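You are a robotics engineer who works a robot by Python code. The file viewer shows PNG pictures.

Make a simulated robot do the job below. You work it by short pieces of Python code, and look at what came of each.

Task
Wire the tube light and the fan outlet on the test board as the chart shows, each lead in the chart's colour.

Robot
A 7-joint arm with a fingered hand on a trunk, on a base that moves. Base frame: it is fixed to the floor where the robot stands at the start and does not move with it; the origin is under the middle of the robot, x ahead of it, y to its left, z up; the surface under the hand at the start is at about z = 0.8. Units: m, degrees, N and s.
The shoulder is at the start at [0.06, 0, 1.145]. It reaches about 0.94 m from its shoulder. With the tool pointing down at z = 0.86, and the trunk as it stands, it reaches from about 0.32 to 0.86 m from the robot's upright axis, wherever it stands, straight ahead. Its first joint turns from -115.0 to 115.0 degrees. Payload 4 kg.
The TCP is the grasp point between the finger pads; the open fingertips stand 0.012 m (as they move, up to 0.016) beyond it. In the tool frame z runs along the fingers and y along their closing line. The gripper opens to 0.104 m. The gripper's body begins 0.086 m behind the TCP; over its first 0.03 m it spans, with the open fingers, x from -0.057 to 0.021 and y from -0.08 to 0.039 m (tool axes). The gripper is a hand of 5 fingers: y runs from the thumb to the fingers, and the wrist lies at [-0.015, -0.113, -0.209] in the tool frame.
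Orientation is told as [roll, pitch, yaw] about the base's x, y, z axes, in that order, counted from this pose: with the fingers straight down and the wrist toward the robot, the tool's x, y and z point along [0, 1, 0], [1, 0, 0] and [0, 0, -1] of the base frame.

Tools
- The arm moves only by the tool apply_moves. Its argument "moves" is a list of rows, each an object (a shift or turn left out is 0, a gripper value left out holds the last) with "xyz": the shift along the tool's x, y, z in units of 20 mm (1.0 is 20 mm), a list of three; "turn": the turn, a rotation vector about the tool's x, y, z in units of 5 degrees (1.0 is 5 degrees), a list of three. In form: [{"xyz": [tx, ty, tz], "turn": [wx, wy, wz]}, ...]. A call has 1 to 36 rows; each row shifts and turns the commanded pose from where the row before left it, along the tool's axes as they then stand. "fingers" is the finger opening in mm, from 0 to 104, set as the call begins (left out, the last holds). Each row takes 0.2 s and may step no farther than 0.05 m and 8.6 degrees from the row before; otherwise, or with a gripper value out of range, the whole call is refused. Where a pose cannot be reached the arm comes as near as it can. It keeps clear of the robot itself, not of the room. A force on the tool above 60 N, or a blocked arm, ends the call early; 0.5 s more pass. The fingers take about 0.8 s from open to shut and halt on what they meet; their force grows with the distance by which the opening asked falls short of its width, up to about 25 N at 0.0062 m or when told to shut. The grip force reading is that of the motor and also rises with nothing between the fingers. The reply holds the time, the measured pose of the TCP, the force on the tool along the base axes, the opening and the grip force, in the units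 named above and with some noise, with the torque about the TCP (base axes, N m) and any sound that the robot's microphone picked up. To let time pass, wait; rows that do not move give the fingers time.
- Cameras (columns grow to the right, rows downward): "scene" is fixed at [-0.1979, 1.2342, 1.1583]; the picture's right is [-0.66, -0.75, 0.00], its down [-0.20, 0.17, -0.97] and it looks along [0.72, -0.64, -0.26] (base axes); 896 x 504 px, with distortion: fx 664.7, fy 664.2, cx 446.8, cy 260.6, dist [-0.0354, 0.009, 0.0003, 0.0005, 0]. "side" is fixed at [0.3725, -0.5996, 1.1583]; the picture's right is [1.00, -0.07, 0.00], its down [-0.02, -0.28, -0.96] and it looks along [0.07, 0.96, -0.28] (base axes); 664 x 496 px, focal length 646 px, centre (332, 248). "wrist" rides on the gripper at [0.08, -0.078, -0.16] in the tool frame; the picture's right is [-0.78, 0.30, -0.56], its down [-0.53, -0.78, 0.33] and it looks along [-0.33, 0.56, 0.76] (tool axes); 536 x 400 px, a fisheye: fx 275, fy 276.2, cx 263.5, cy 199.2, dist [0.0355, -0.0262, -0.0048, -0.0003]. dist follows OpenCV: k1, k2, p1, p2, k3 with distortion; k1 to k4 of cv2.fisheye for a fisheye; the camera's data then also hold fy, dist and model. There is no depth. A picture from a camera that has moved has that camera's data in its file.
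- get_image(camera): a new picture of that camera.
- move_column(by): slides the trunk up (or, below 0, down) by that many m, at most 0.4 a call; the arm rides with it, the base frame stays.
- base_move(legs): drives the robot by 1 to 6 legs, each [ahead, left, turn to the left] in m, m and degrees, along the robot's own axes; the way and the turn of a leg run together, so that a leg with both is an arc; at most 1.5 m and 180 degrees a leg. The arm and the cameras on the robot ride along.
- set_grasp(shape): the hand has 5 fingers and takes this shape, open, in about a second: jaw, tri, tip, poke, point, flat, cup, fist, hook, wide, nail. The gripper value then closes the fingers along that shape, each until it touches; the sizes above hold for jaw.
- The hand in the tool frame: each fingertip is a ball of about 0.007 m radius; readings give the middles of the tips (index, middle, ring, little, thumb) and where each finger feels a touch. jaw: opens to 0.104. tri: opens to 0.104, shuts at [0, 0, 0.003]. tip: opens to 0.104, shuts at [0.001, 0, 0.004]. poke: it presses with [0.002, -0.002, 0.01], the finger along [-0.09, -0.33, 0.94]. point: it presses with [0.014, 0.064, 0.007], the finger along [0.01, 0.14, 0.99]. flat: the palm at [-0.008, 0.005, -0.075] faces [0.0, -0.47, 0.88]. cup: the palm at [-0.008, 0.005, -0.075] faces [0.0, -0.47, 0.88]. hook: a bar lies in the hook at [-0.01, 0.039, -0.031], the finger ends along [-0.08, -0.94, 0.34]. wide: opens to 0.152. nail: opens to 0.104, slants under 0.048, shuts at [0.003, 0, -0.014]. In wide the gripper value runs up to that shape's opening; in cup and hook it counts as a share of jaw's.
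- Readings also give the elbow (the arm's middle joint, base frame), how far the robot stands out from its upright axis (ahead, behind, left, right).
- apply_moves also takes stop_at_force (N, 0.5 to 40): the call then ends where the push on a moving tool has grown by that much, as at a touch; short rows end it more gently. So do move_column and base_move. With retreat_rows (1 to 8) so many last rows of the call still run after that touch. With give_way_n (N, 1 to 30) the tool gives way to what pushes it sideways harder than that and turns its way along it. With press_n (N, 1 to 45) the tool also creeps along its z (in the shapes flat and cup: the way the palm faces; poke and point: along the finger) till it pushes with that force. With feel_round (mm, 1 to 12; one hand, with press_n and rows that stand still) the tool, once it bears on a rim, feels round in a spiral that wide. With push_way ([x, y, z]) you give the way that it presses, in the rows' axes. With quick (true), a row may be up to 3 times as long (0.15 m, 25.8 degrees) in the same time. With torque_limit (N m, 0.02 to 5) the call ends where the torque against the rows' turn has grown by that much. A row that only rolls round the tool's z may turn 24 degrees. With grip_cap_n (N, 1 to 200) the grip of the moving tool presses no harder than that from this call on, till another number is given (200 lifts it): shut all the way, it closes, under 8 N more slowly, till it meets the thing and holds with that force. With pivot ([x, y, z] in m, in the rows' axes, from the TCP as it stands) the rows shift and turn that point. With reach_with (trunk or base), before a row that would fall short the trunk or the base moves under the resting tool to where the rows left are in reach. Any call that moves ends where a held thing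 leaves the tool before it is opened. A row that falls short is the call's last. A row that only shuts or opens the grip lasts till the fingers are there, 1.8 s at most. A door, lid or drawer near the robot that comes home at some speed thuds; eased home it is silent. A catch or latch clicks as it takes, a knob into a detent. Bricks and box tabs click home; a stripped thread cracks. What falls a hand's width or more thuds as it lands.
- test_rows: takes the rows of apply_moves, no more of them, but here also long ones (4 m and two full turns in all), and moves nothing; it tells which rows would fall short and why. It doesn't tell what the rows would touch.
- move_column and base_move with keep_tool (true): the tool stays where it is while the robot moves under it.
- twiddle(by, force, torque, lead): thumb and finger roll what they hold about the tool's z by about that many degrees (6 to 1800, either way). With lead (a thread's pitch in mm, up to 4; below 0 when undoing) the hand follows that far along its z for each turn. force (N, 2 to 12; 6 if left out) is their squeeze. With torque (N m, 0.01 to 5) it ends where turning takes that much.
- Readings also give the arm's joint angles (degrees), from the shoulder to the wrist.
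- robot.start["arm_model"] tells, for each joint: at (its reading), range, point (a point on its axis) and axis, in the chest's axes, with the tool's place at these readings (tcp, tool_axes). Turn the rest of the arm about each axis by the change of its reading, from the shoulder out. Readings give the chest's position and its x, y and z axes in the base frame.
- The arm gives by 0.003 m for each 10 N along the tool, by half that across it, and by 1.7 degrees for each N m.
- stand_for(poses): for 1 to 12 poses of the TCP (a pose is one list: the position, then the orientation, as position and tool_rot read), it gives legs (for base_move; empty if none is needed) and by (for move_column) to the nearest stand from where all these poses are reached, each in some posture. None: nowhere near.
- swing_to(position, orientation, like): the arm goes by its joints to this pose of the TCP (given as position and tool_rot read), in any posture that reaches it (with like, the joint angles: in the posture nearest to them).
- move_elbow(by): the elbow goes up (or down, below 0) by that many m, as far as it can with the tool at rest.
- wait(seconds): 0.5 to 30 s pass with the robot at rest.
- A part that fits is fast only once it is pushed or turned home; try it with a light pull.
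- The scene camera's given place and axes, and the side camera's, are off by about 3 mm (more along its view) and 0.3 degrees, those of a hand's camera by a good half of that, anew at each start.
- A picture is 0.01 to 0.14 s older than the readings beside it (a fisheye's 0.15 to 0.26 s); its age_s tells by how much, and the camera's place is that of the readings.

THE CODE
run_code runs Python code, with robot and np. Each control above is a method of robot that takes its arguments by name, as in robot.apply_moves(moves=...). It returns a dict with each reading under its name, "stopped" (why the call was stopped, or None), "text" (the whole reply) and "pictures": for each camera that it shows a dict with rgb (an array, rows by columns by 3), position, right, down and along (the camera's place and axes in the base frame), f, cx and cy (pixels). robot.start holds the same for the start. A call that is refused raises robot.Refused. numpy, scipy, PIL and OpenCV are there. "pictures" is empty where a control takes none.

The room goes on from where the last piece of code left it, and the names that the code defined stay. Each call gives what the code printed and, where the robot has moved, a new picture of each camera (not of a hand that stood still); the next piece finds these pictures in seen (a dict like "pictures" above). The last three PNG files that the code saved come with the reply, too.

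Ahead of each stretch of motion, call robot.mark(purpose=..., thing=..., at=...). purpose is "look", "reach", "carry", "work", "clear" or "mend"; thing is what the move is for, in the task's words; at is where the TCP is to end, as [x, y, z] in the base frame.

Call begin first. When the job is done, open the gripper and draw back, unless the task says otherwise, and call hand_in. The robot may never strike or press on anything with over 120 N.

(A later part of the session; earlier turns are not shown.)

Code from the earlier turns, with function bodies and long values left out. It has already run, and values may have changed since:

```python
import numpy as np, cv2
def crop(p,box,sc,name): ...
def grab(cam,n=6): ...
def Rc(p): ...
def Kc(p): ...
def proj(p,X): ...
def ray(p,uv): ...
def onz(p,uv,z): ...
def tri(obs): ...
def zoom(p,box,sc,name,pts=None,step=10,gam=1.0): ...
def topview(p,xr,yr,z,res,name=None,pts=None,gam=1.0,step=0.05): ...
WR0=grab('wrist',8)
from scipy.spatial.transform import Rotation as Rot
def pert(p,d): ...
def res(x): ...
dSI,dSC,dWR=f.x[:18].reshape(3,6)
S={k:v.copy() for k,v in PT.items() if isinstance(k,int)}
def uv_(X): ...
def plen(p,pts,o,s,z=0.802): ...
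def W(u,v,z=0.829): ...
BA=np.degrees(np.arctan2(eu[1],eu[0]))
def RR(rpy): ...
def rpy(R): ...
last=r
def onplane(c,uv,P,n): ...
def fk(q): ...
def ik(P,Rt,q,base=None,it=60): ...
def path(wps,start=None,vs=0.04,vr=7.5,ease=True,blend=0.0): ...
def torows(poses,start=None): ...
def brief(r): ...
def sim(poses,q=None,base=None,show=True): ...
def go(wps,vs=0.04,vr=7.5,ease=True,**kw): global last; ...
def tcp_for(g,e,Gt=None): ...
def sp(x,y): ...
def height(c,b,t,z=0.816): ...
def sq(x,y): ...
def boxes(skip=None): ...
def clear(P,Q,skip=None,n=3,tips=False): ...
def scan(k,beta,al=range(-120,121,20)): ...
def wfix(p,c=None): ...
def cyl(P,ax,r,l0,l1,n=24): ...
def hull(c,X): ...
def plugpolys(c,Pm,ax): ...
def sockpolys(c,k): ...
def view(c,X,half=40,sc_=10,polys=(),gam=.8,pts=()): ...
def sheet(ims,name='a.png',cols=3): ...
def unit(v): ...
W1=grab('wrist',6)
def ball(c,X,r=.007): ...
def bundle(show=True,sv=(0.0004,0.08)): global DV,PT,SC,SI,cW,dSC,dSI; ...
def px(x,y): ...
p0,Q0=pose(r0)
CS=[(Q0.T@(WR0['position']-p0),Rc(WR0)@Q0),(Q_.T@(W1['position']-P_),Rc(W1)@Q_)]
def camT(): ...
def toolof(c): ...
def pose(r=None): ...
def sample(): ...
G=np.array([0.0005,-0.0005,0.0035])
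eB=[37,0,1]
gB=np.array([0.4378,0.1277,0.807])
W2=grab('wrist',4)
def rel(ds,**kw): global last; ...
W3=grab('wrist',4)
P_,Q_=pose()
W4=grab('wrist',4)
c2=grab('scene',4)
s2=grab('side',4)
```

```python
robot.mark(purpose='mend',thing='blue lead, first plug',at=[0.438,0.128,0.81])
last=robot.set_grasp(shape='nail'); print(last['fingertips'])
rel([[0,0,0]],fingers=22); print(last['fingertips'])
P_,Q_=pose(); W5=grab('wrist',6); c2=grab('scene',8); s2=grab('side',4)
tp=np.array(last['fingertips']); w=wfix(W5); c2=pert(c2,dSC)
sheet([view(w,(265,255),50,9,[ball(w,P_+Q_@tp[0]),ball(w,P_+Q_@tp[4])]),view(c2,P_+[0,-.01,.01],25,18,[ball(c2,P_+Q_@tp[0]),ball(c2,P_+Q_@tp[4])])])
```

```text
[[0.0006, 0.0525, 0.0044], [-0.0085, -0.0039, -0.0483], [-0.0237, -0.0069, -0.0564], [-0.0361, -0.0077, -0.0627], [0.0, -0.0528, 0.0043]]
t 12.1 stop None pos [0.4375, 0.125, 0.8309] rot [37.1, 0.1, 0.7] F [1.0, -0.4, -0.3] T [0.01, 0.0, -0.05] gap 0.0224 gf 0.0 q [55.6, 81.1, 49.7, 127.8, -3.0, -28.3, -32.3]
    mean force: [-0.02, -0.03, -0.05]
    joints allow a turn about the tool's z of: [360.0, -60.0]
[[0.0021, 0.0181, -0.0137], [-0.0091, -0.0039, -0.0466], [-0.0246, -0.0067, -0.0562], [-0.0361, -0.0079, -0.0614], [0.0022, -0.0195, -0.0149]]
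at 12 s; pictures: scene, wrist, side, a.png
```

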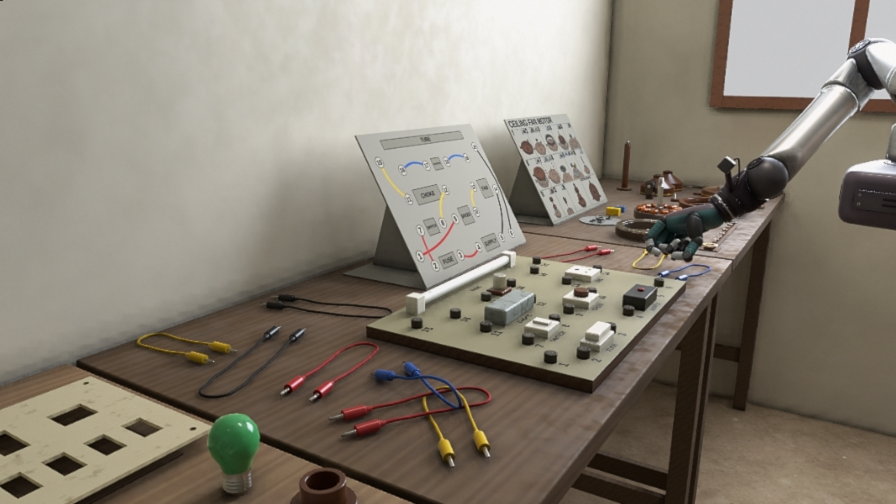

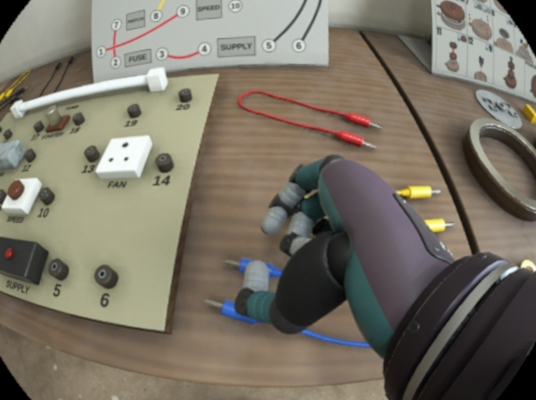

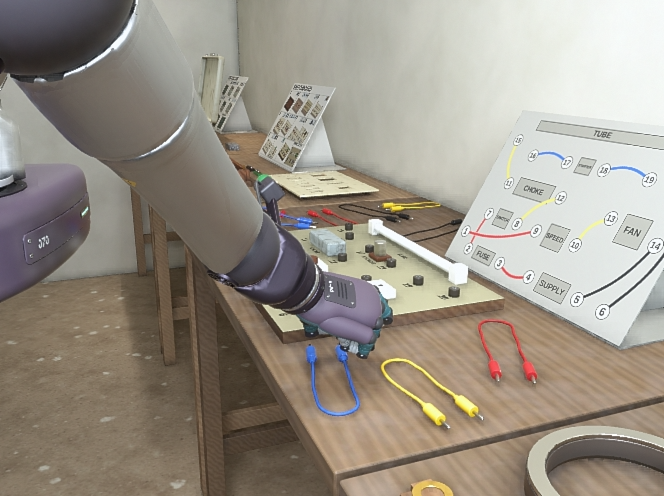

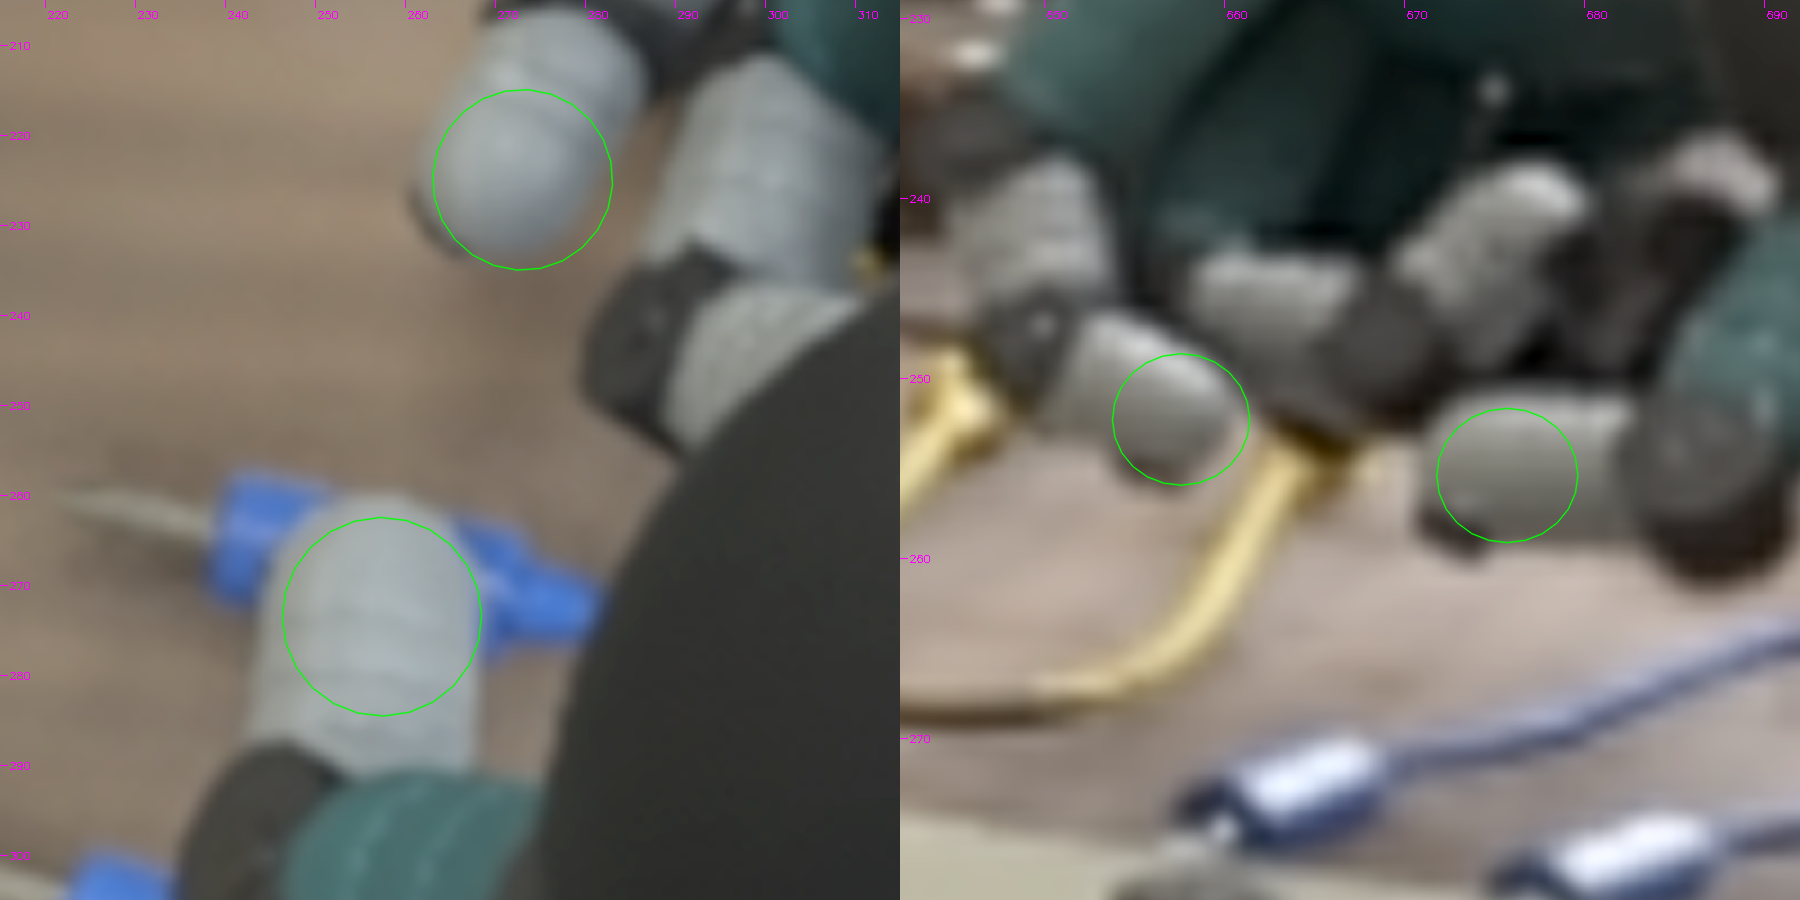

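```python
s2=pert(grab('side',8),dSI); P_,Q_=pose(last)
sheet([view(s2,(352,335),45,14,[ball(s2,P_+Q_@t) for t in tp],gam=.7)])
```

```text
at 12 s; pictures: a.png
```

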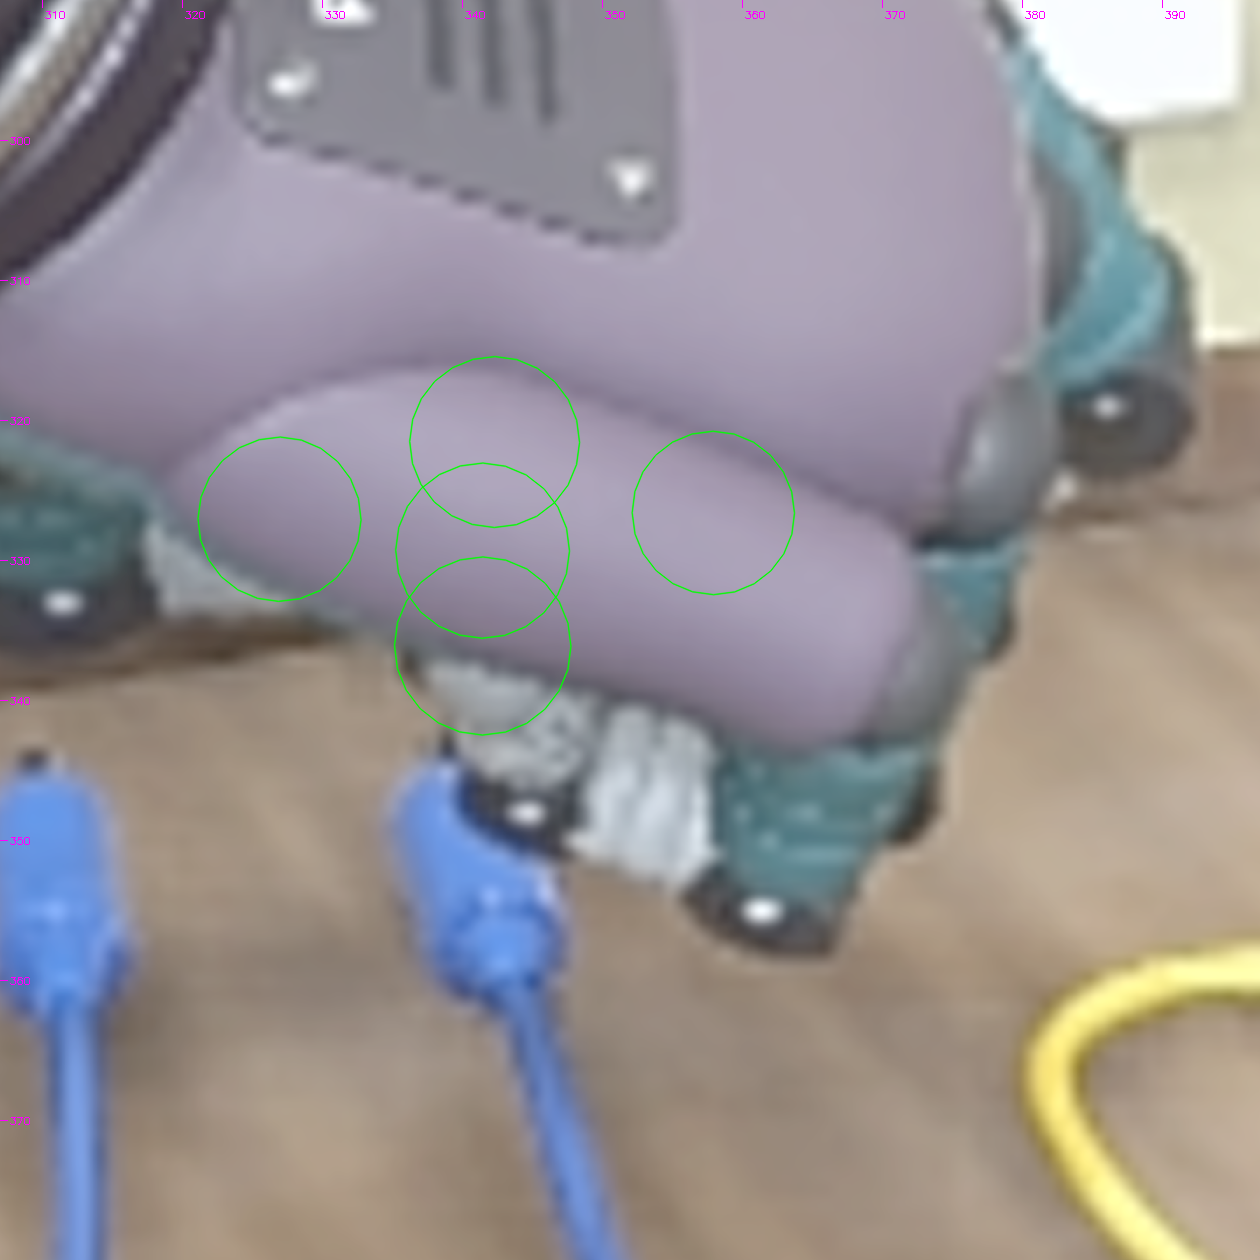

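```python
def meas():
    P1,Q1=pose(last); P2,Q2=pose(); return (P1+P2)/2,Rot.from_matrix([Q1,Q2]).mean().as_matrix()
CMD=list(meas())
def send(poses,**kw):
    global last,CMD
    rows=torows(poses,start=tuple(CMD)); i=0
    while i<len(rows):
        last=robot.apply_moves(moves=rows[i:i+36],**kw); i+=36
        if last['stopped']: break
    brief(last); P,Q=meas()
    if last['stopped'] or 'press_n' in kw or 'give_way_n' in kw or 'reach_with' in kw: CMD=[P,Q]
    else:
        CMD=[np.array(poses[-1][0]),poses[-1][1]]; e=P-CMD[0]; er=Rot.from_matrix(Q@CMD[1].T).as_rotvec(); print('    off cmd mm',(e*1000).round(1),'deg',np.degrees(er).round(2))
        if np.linalg.norm(last['wrist_force'])<2.2: CMD=[CMD[0]+0.5*e,Rot.from_rotvec(0.5*er).as_matrix()@CMD[1]]
    return last
def go(wps,vs=0.04,vr=7.5,ease=True,hold=0,**kw):
    ps=path(wps,start=tuple(CMD),vs=vs,vr=vr,ease=ease); return send(ps+[ps[-1]]*hold,**kw)
def rel(ds,**kw): return send([(CMD[0]+c,CMD[1]) for c in np.cumsum(np.array(ds,float),0)],**kw)
B=onz(wfix(W5),[(221.9,260.2),(238.5,264.3),(270.5,271.5)],0.8048); print(B)
last=robot.set_grasp(shape='tip'); CMD=list(meas())
dB=unit(B[0]-B[2]); eB=[37,0,np.degrees(np.arctan2(dB[1],dB[0]))-90]; gB=B[1]-dB*0.013; gB[2]=0.8072; print(eB,gB)
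rel([[0,0,0]],fingers=19)
go([(tcp_for(gB,eB),eB)],vs=0.01,hold=2); print(last['fingertips'])
W2=grab('wrist',4); sheet([view(wfix(W2),(250,255),50,10)])
```

```text
[[0.4333 0.1552 0.8048]
 [0.4342 0.1411 0.8048]
 [0.4361 0.115  0.8048]]
[37, 0, np.float64(3.984668536733821)] [0.4351 0.1282 0.8072]
t 15.1 stop None pos [0.4374, 0.125, 0.831] rot [37.1, 0.1, 0.7] F [-0.6, 1.6, -0.4] T [0.0, 0.02, -0.04] gap 0.0177 gf 0.0 q [55.6, 81.1, 49.7, 127.8, -3.0, -28.3, -32.3]
    mean force: [-0.18, 0.02, 0.07]
    joints allow a turn about the tool's z of: [360.0, -60.0]
    off cmd mm [-0.  0.  0.] deg [0. 0. 0.]
t 16.3 stop None pos [0.4376, 0.1255, 0.8117] rot [37.2, 0.3, 4.0] F [-1.0, -1.4, 5.2] T [-0.03, 0.08, 0.0] gap 0.0199 gf 0.1 q [55.7, 83.8, 48.0, 124.7, -6.5, -24.2, -33.5]
    mean force: [-0.85, -1.82, 4.53]
    touch: [-, -, -, -, [-0.0048, -0.0198, 0.0108]]
    joints allow a turn about the tool's z of: [360.0, -50.0]
    off cmd mm [ 0.8 -0.8  2.1] deg [ 0.18  0.36 -0.01]
[[0.0001, 0.0158, 0.0038], [-0.0091, -0.0039, -0.0466], [-0.0252, -0.0076, -0.0551], [-0.0361, -0.0079, -0.0614], [0.0009, -0.0179, 0.0032]]
at 16 s; pictures: scene, wrist, side, a.png
```

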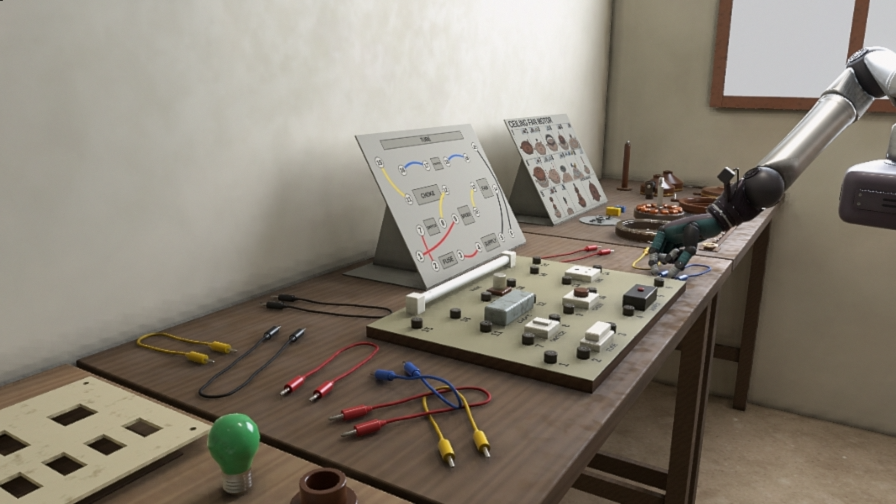

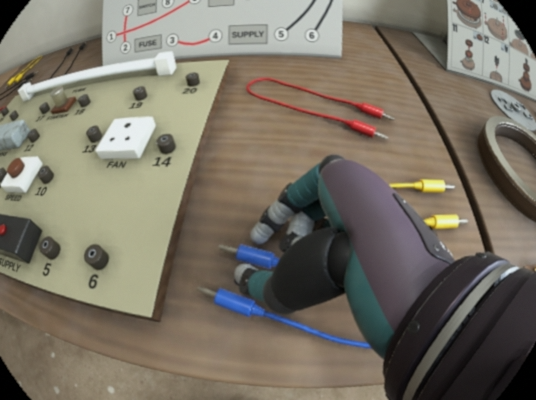

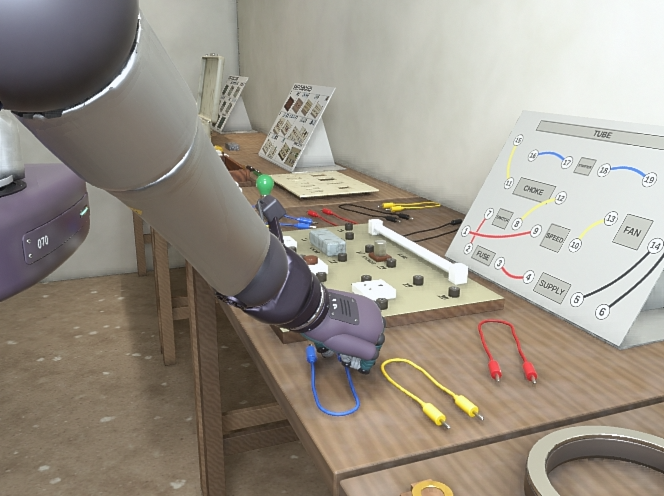

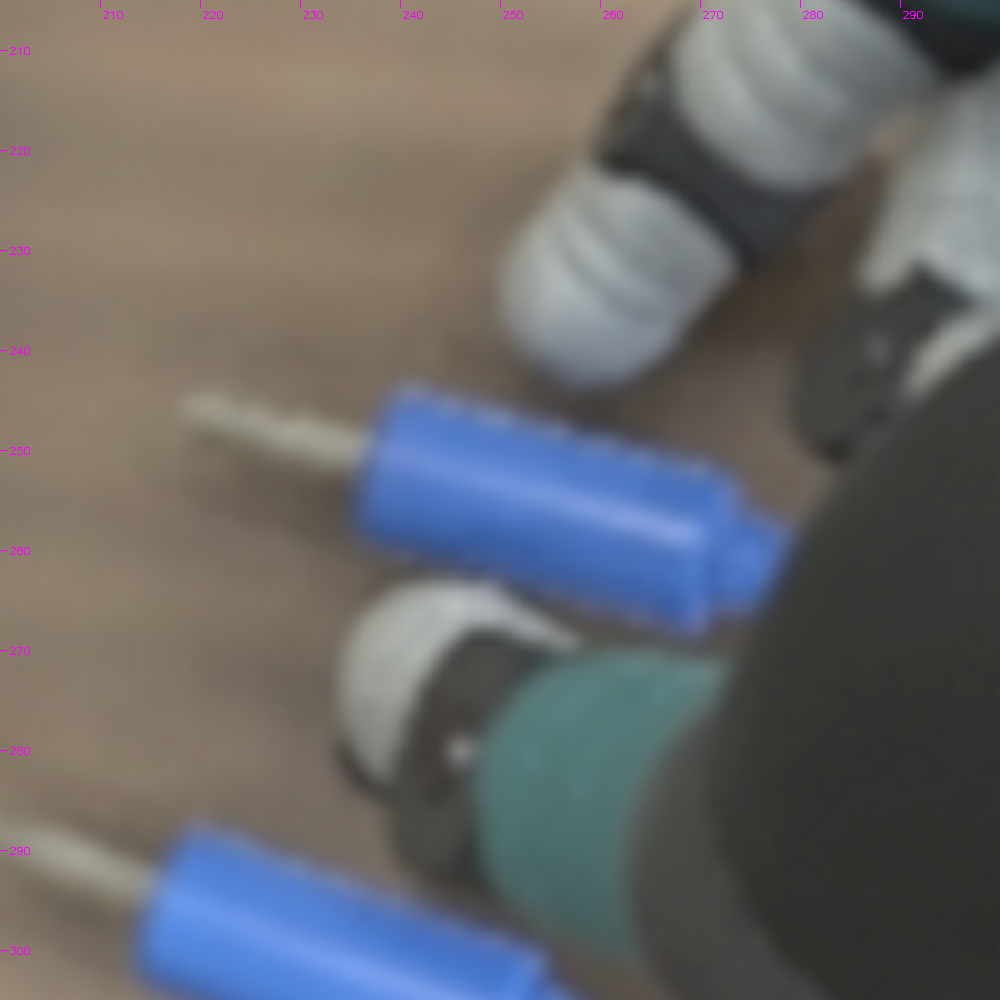

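```python
eB[1]=3.5; g2=gB+[0,0,-0.0012]
send([(tcp_for(g2,eB),RR(eB))]*2+[(tcp_for(g2,eB),RR(eB))]*4,fingers=0,grip_cap_n=6); print(last['fingertips'])
W3=grab('wrist',4); sheet([view(wfix(W3),(250,255),50,10)])
```

```text
t 18.1 stop None pos [0.4373, 0.1245, 0.8115] rot [36.9, 3.0, 3.8] F [3.5, -0.8, 9.5] T [0.03, -0.13, 0.03] gap 0.0081 gf 5.7 q [53.5, 81.1, 47.7, 123.8, -2.9, -22.3, -32.1]
    mean force: [3.07, -1.04, 10.03]
    touch: [[-0.0038, 0.0108, 0.009], -, -, -, [-0.0007, -0.004, 0.0044]]
    joints allow a turn about the tool's z of: [360.0, -60.0]
    off cmd mm [ 2.1 -0.8  2.7] deg [-0.08 -0.52 -0.1 ]
[[0.0017, 0.0122, 0.0046], [-0.0087, -0.0043, -0.054], [-0.0253, -0.0088, -0.0627], [-0.036, -0.008, -0.0688], [-0.0003, -0.0092, 0.0035]]
at 18 s; pictures: scene, wrist, side, a.png
```

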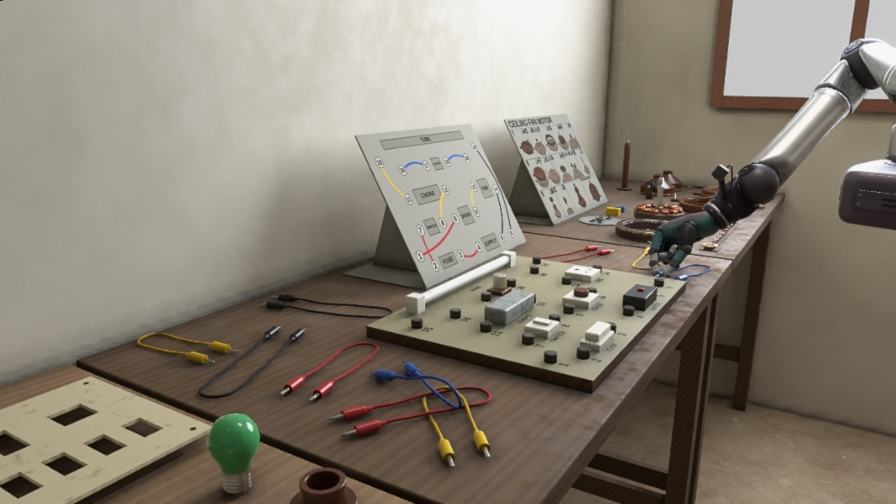

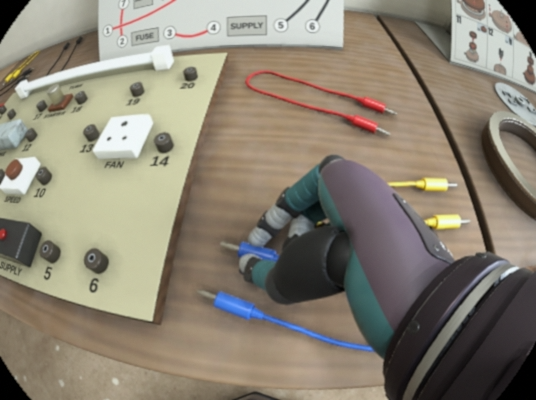

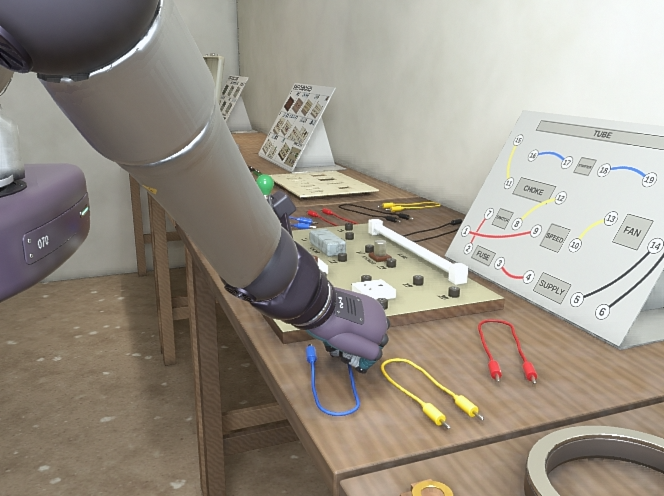

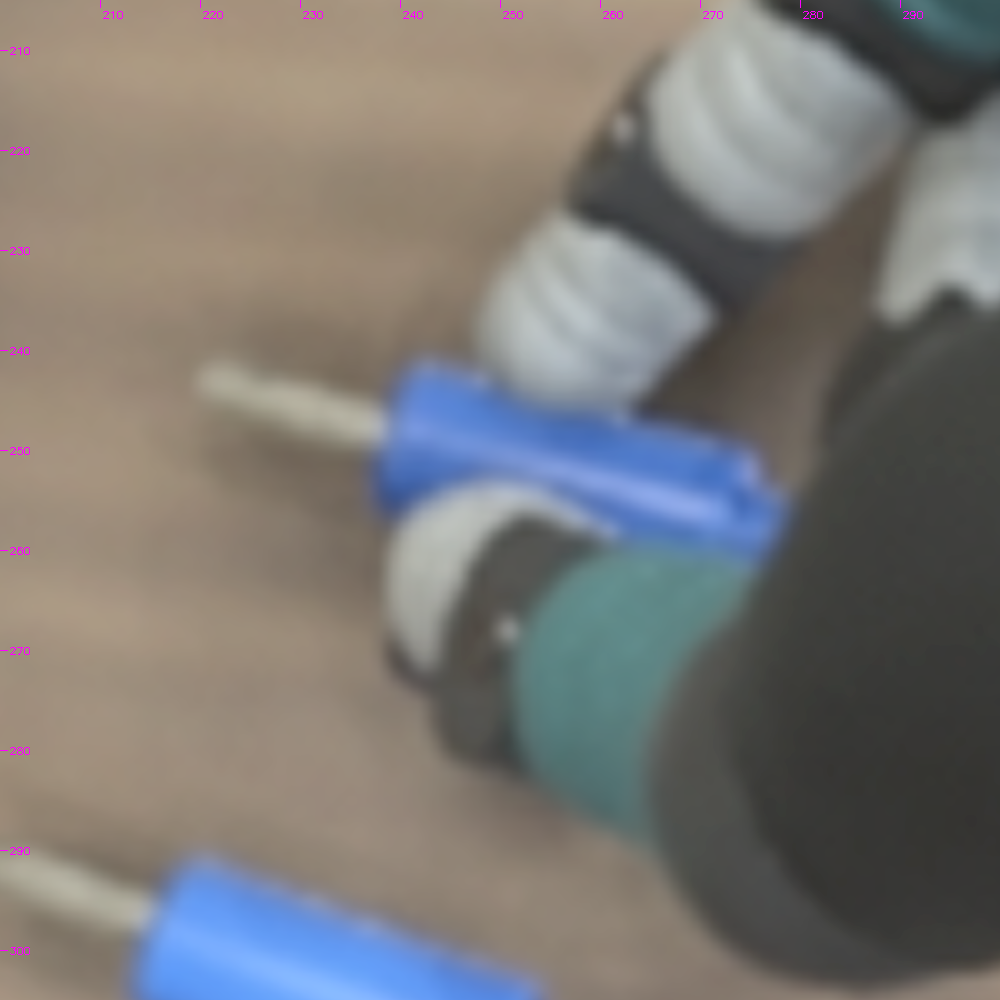

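```python
robot.mark(purpose='carry',thing='blue lead, first plug to socket 19',at=list(S[19]+[0,0,0.016]))
rel([[0,0,.003],[0,0,.004],[0,0,.006],[0,0,.008],[0,0,.008],[0,0,.006]]); print(last['fingertips'])
W4=grab('wrist',4); c2=pert(grab('scene',4),dSC); P_,Q_=meas()
sheet([view(wfix(W4),(250,255),50,9),view(c2,P_,25,18)])
```

```text
t 19.8 stop None pos [0.4365, 0.1273, 0.8439] rot [36.9, 3.4, 4.0] F [-0.7, -1.2, -0.3] T [-0.02, -0.01, -0.01] gap 0.0072 gf 3.4 q [53.3, 74.4, 50.1, 126.8, 0.9, -20.8, -30.0]
    touch: [[0.0001, 0.0066, 0.0054], -, -, -, [-0.0007, -0.0041, 0.0045]]
    joints allow a turn about the tool's z of: [360.0, -80.0]
    off cmd mm [0.8 1.  0.5] deg [-0.12 -0.11  0.05]
[[0.0017, 0.0122, 0.0046], [-0.0083, -0.0037, -0.0554], [-0.0253, -0.0063, -0.0624], [-0.036, -0.0075, -0.0673], [-0.001, -0.01, 0.0033]]
at 20 s; pictures: scene, wrist, side, a.png
```

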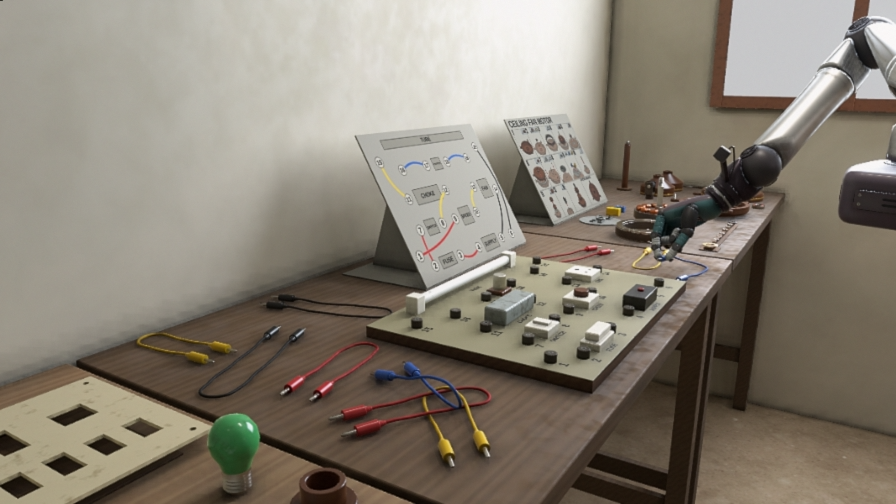

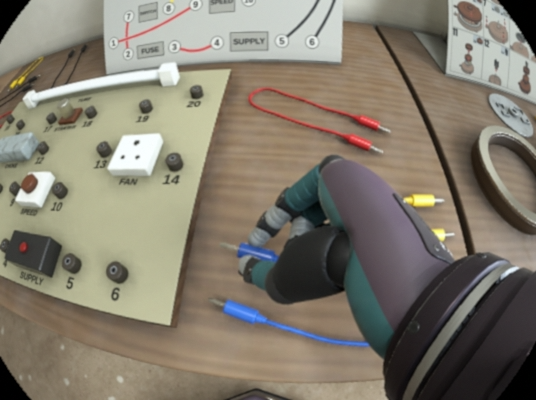

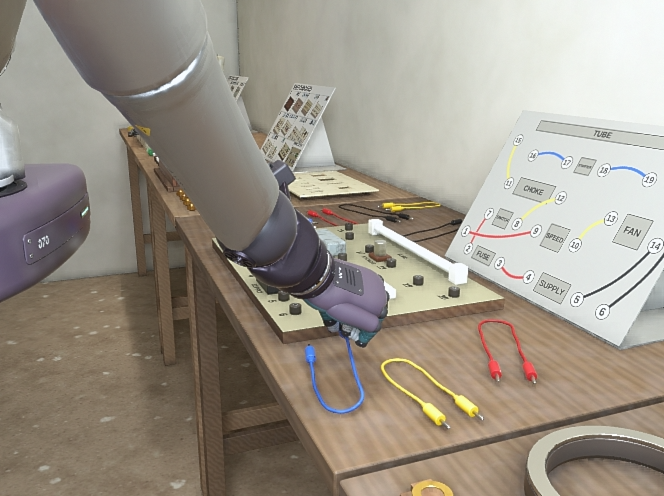

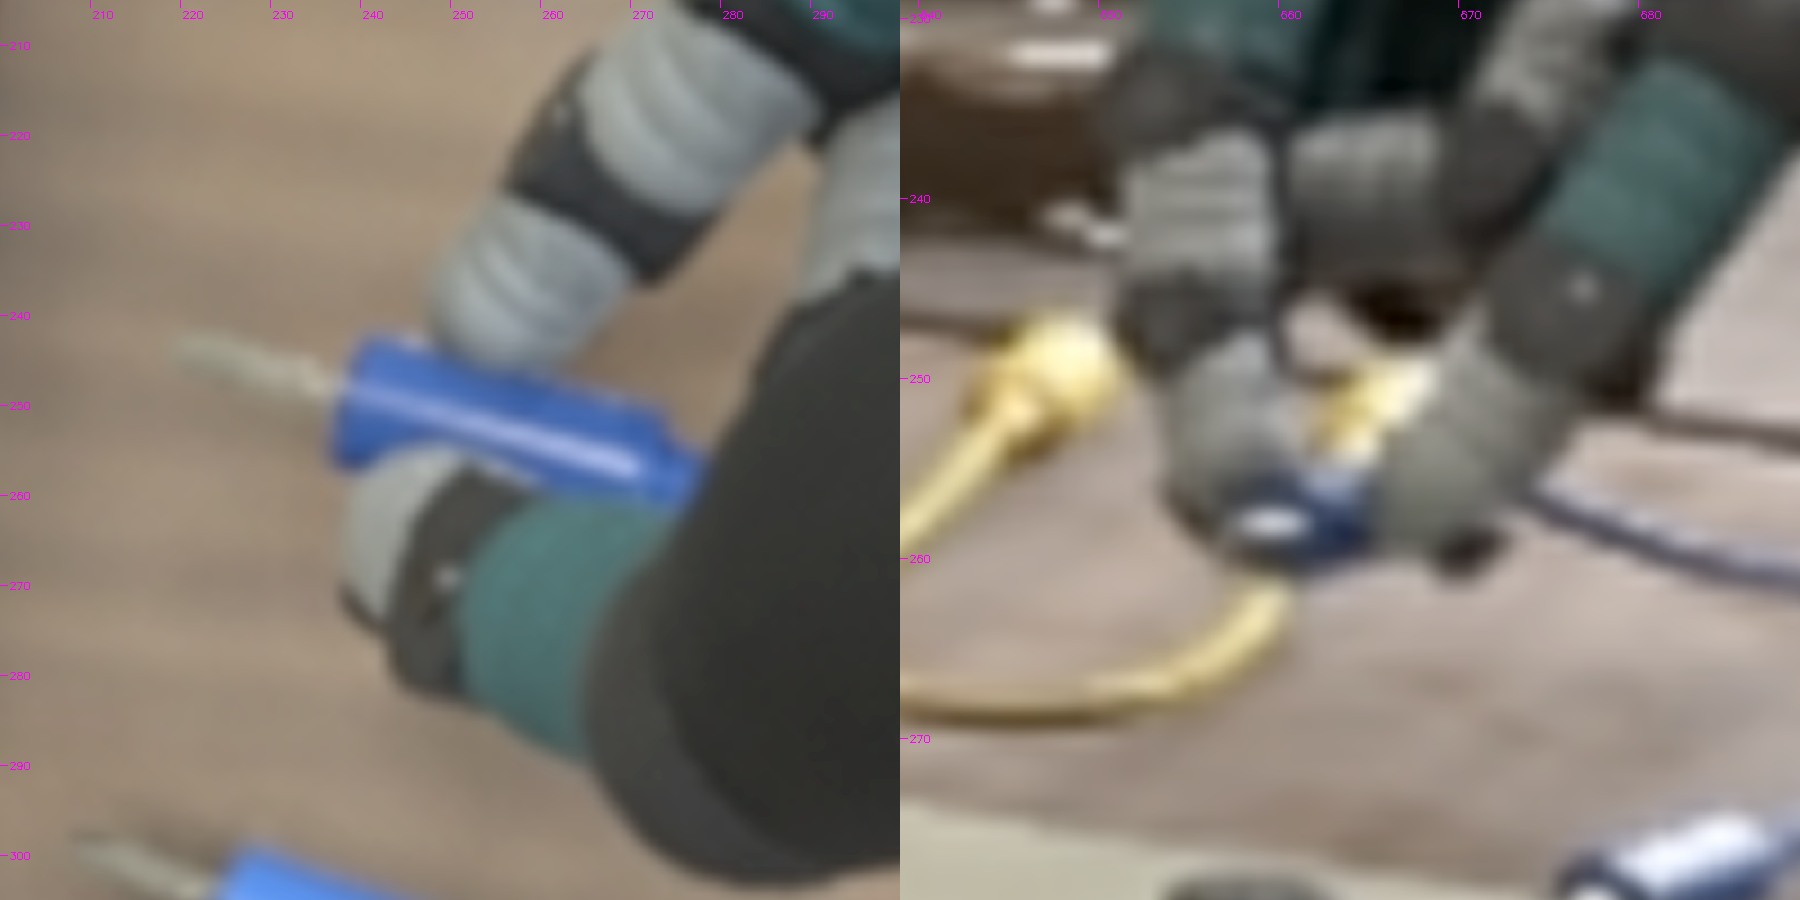

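```python
last=robot.wait(seconds=3); brief(last); print(last['fingertips'])
W5=grab('wrist',4); c3=pert(grab('scene',4),dSC)
sheet([view(wfix(W4),(250,255),40,9),view(wfix(W5),(250,255),40,9),view(c2,P_,20,18),view(c3,P_,20,18)],cols=2)
```

```text
t 22.9 stop None pos [0.4367, 0.1272, 0.8438] rot [36.9, 3.4, 4.0] F [0.5, 0.3, 0.0] T [0.0, -0.01, 0.0] gap 0.0072 gf 2.8 q [53.4, 74.5, 50.0, 126.8, 0.9, -20.8, -30.0]
    mean force: [0.18, 0.02, 0.03]
    touch: [[-0.0002, 0.0068, 0.005], -, -, -, [-0.0004, -0.0041, 0.0052]]
[[0.0017, 0.0122, 0.0046], [-0.0083, -0.0037, -0.0554], [-0.0253, -0.0063, -0.0624], [-0.036, -0.0075, -0.0673], [-0.001, -0.01, 0.0033]]
at 23 s; pictures: scene, wrist, side, a.png
```

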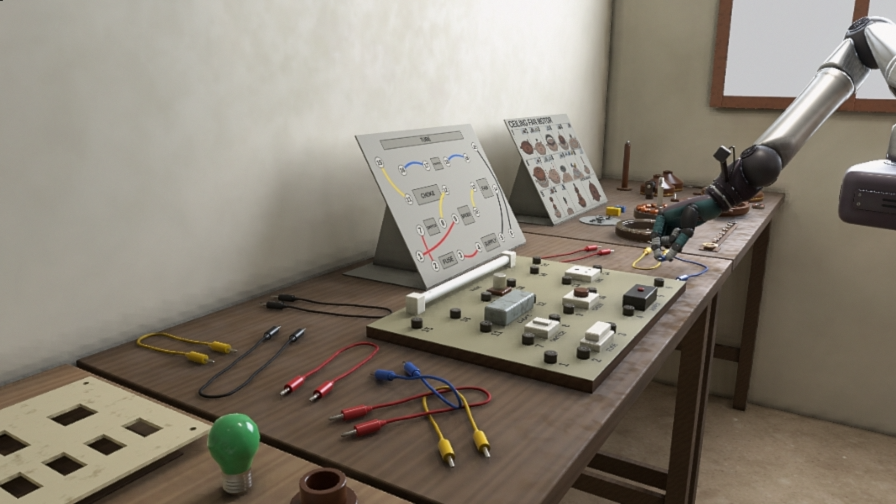

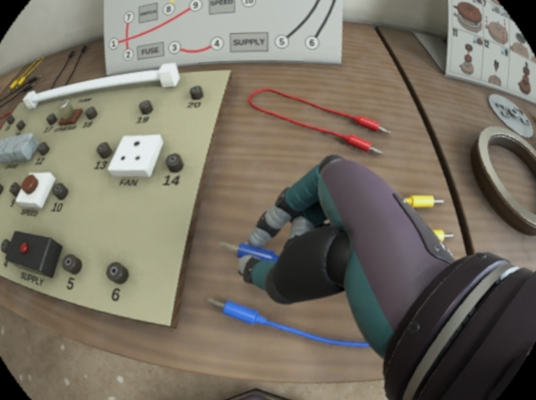

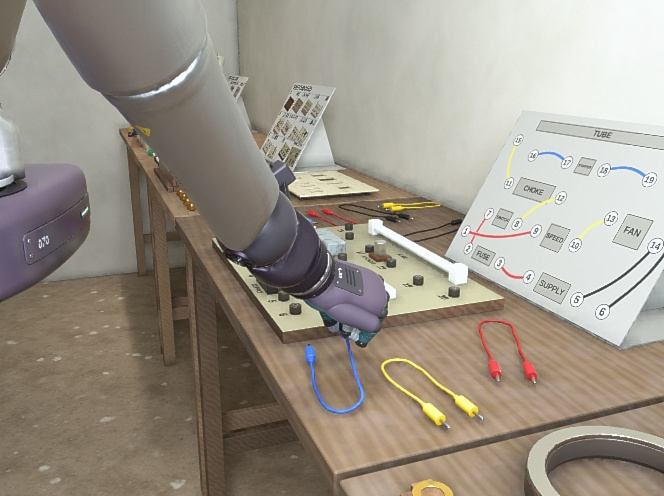

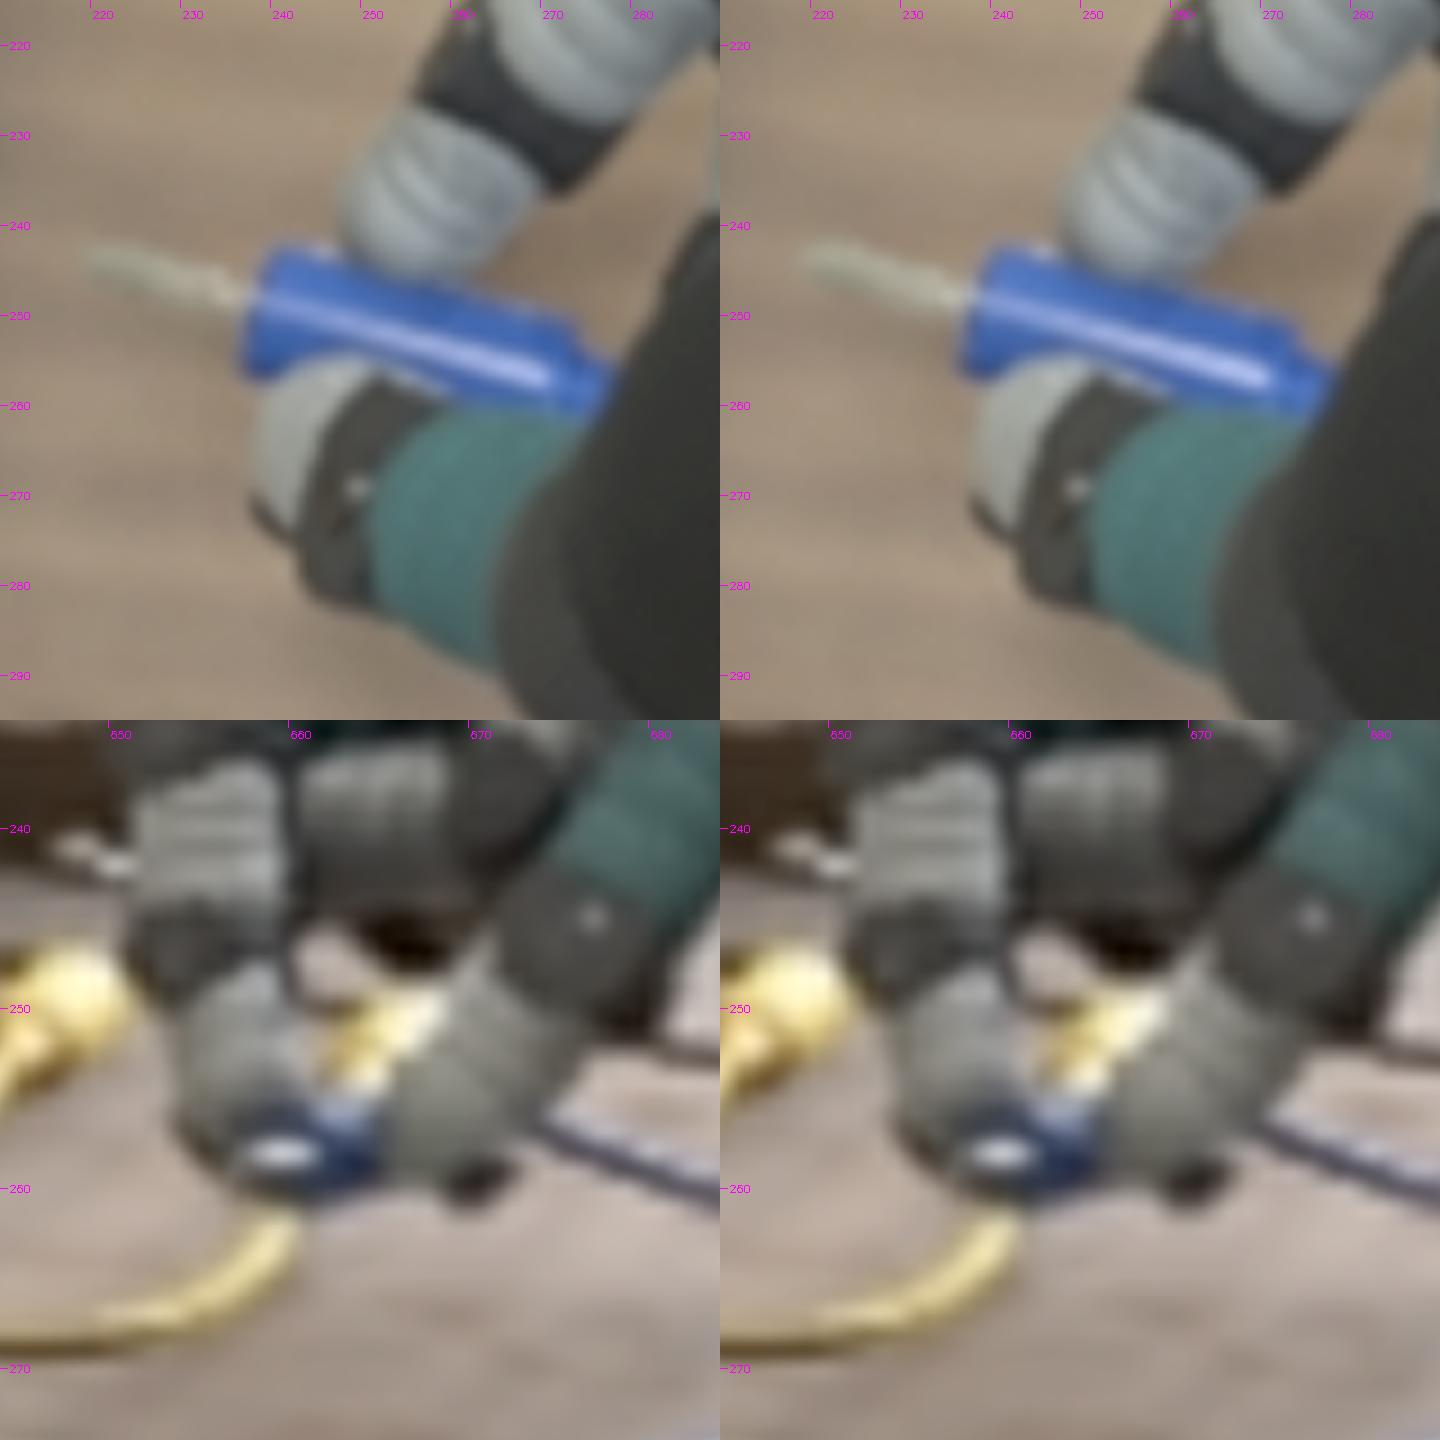

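```python
def wcam_tool():
    t,M=camT(); c=dict(W1); c['position']=t; c['right'],c['down'],c['along']=M; return wfix(c)
WT=wcam_tool()
P3,Q3=np.array([0.4373,0.1245,0.8113]),RR([36.9,3.0,3.8])
n_=Q3.T@[0,0,1.]; P0_=n_*(0.8048-P3[2])
tipT=onplane(WT,(219.4,243.7),P0_,n_); frT=onplane(WT,(239.2,249.3),P0_,n_); bkT=onplane(WT,(271.5,257.3),P0_,n_)
aT=unit(tipT-bkT); print(tipT,frT,bkT,aT,np.linalg.norm(tipT-frT),np.linalg.norm(bkT-frT),np.degrees(np.arctan2(aT[2],aT[0])))
DOWN=np.array([0,0,-1.])
def ins_rpy(a,alpha):
    Q=RR([-np.degrees(np.arctan2(a[0],a[2])),0,alpha]); v=Q@a; ax=np.cross(v,DOWN)
    return rpy(Rot.from_rotvec(ax*(np.arcsin(min(1,np.linalg.norm(ax)))/max(np.linalg.norm(ax),1e-9))).as_matrix()@Q)
eI=ins_rpy(aT,BA+20); print(eI)
top=W(-0.005,-0.305,1.04)
wps=[(tcp_for(W(-0.09,-0.305,0.93),[15,2,8]),[15,2,8]),(tcp_for(top,[-45,0,BA+5]),[-45,0,BA+5])]
ps=path(wps,start=tuple(CMD),vs=.025,vr=6); q=sim(ps); print(len(ps),min(clear(*p_,n=1)[0] for p_ in ps[3:]))
ps2=path([(tcp_for(S[19]+[0,0,.012],eI,tipT),eI)],start=ps[-1]); sim(ps2,q); print(min(clear(*p_,n=1)[0] for p_ in ps2))
go(wps,vs=.025,vr=6)
```

```text
[0.0206 0.0013 0.0235] [0.0078 0.0014 0.0139] [-0.012   0.0021 -0.001 ] [ 0.7989 -0.0205  0.6012] 0.01597413341506578 0.02476314148107181 36.9617184482471
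[-53.0383  -1.1775  36.81  ]
sim q [-90.  60. -78. 108.  34.  18. -24.] err 0.0001 margin 22 elbow [0.06 0.3  1.32] wrist [0.39 0.24 1.2 ]
16 (0.1278, 'idxDIP', 'table')
sim q [-92.  96. -74.  81.  40.  20.  -4.] err 0.0000 margin 20 elbow [0.05 0.35 1.11] wrist [0.38 0.4  1.01]
(0.0386, 'idxDIP', 'tube')
t 25.8 stop stopped in row 11: the held thing left the tool; the commanded pose is now the measured one pos [0.4925, 0.1361, 0.9952] rot [-10.1, 1.0, 13.2] F [0.6, 0.2, -0.6] T [0.04, 0.0, 0.01] gap 0.0 gf 3.5 q [-64.0, 28.1, -49.2, 119.8, 45.9, 8.3, -35.3]
    joints allow a turn about the tool's z of: [200.0, -220.0]
    stopped in row 11: the held thing left the tool; the commanded pose is now the measured one
at 26 s; pictures: scene, wrist, side
```

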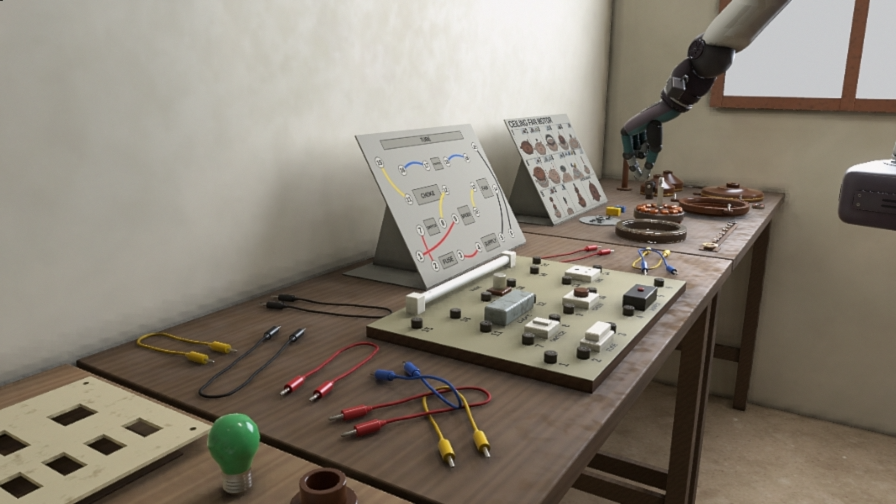

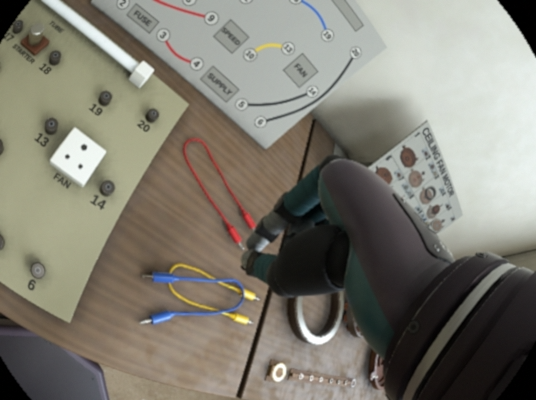

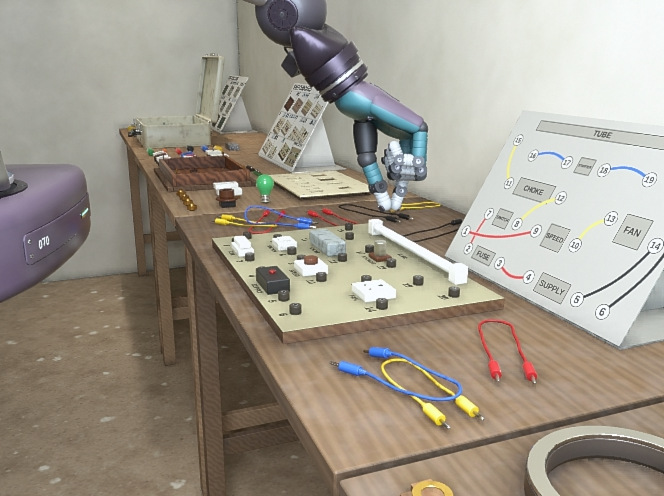

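```python
def shots(n=5):
    global cw,cs,cc
    cw=wfix(grab('wrist',n)); cs=pert(grab('side',n),dSI); cc=pert(grab('scene',n),dSC)
shots()
sheet([view(cw,(200,295),70,6.5),view(cs,(400,380),75,6)])
```

```text
at 31 s; pictures: a.png
```

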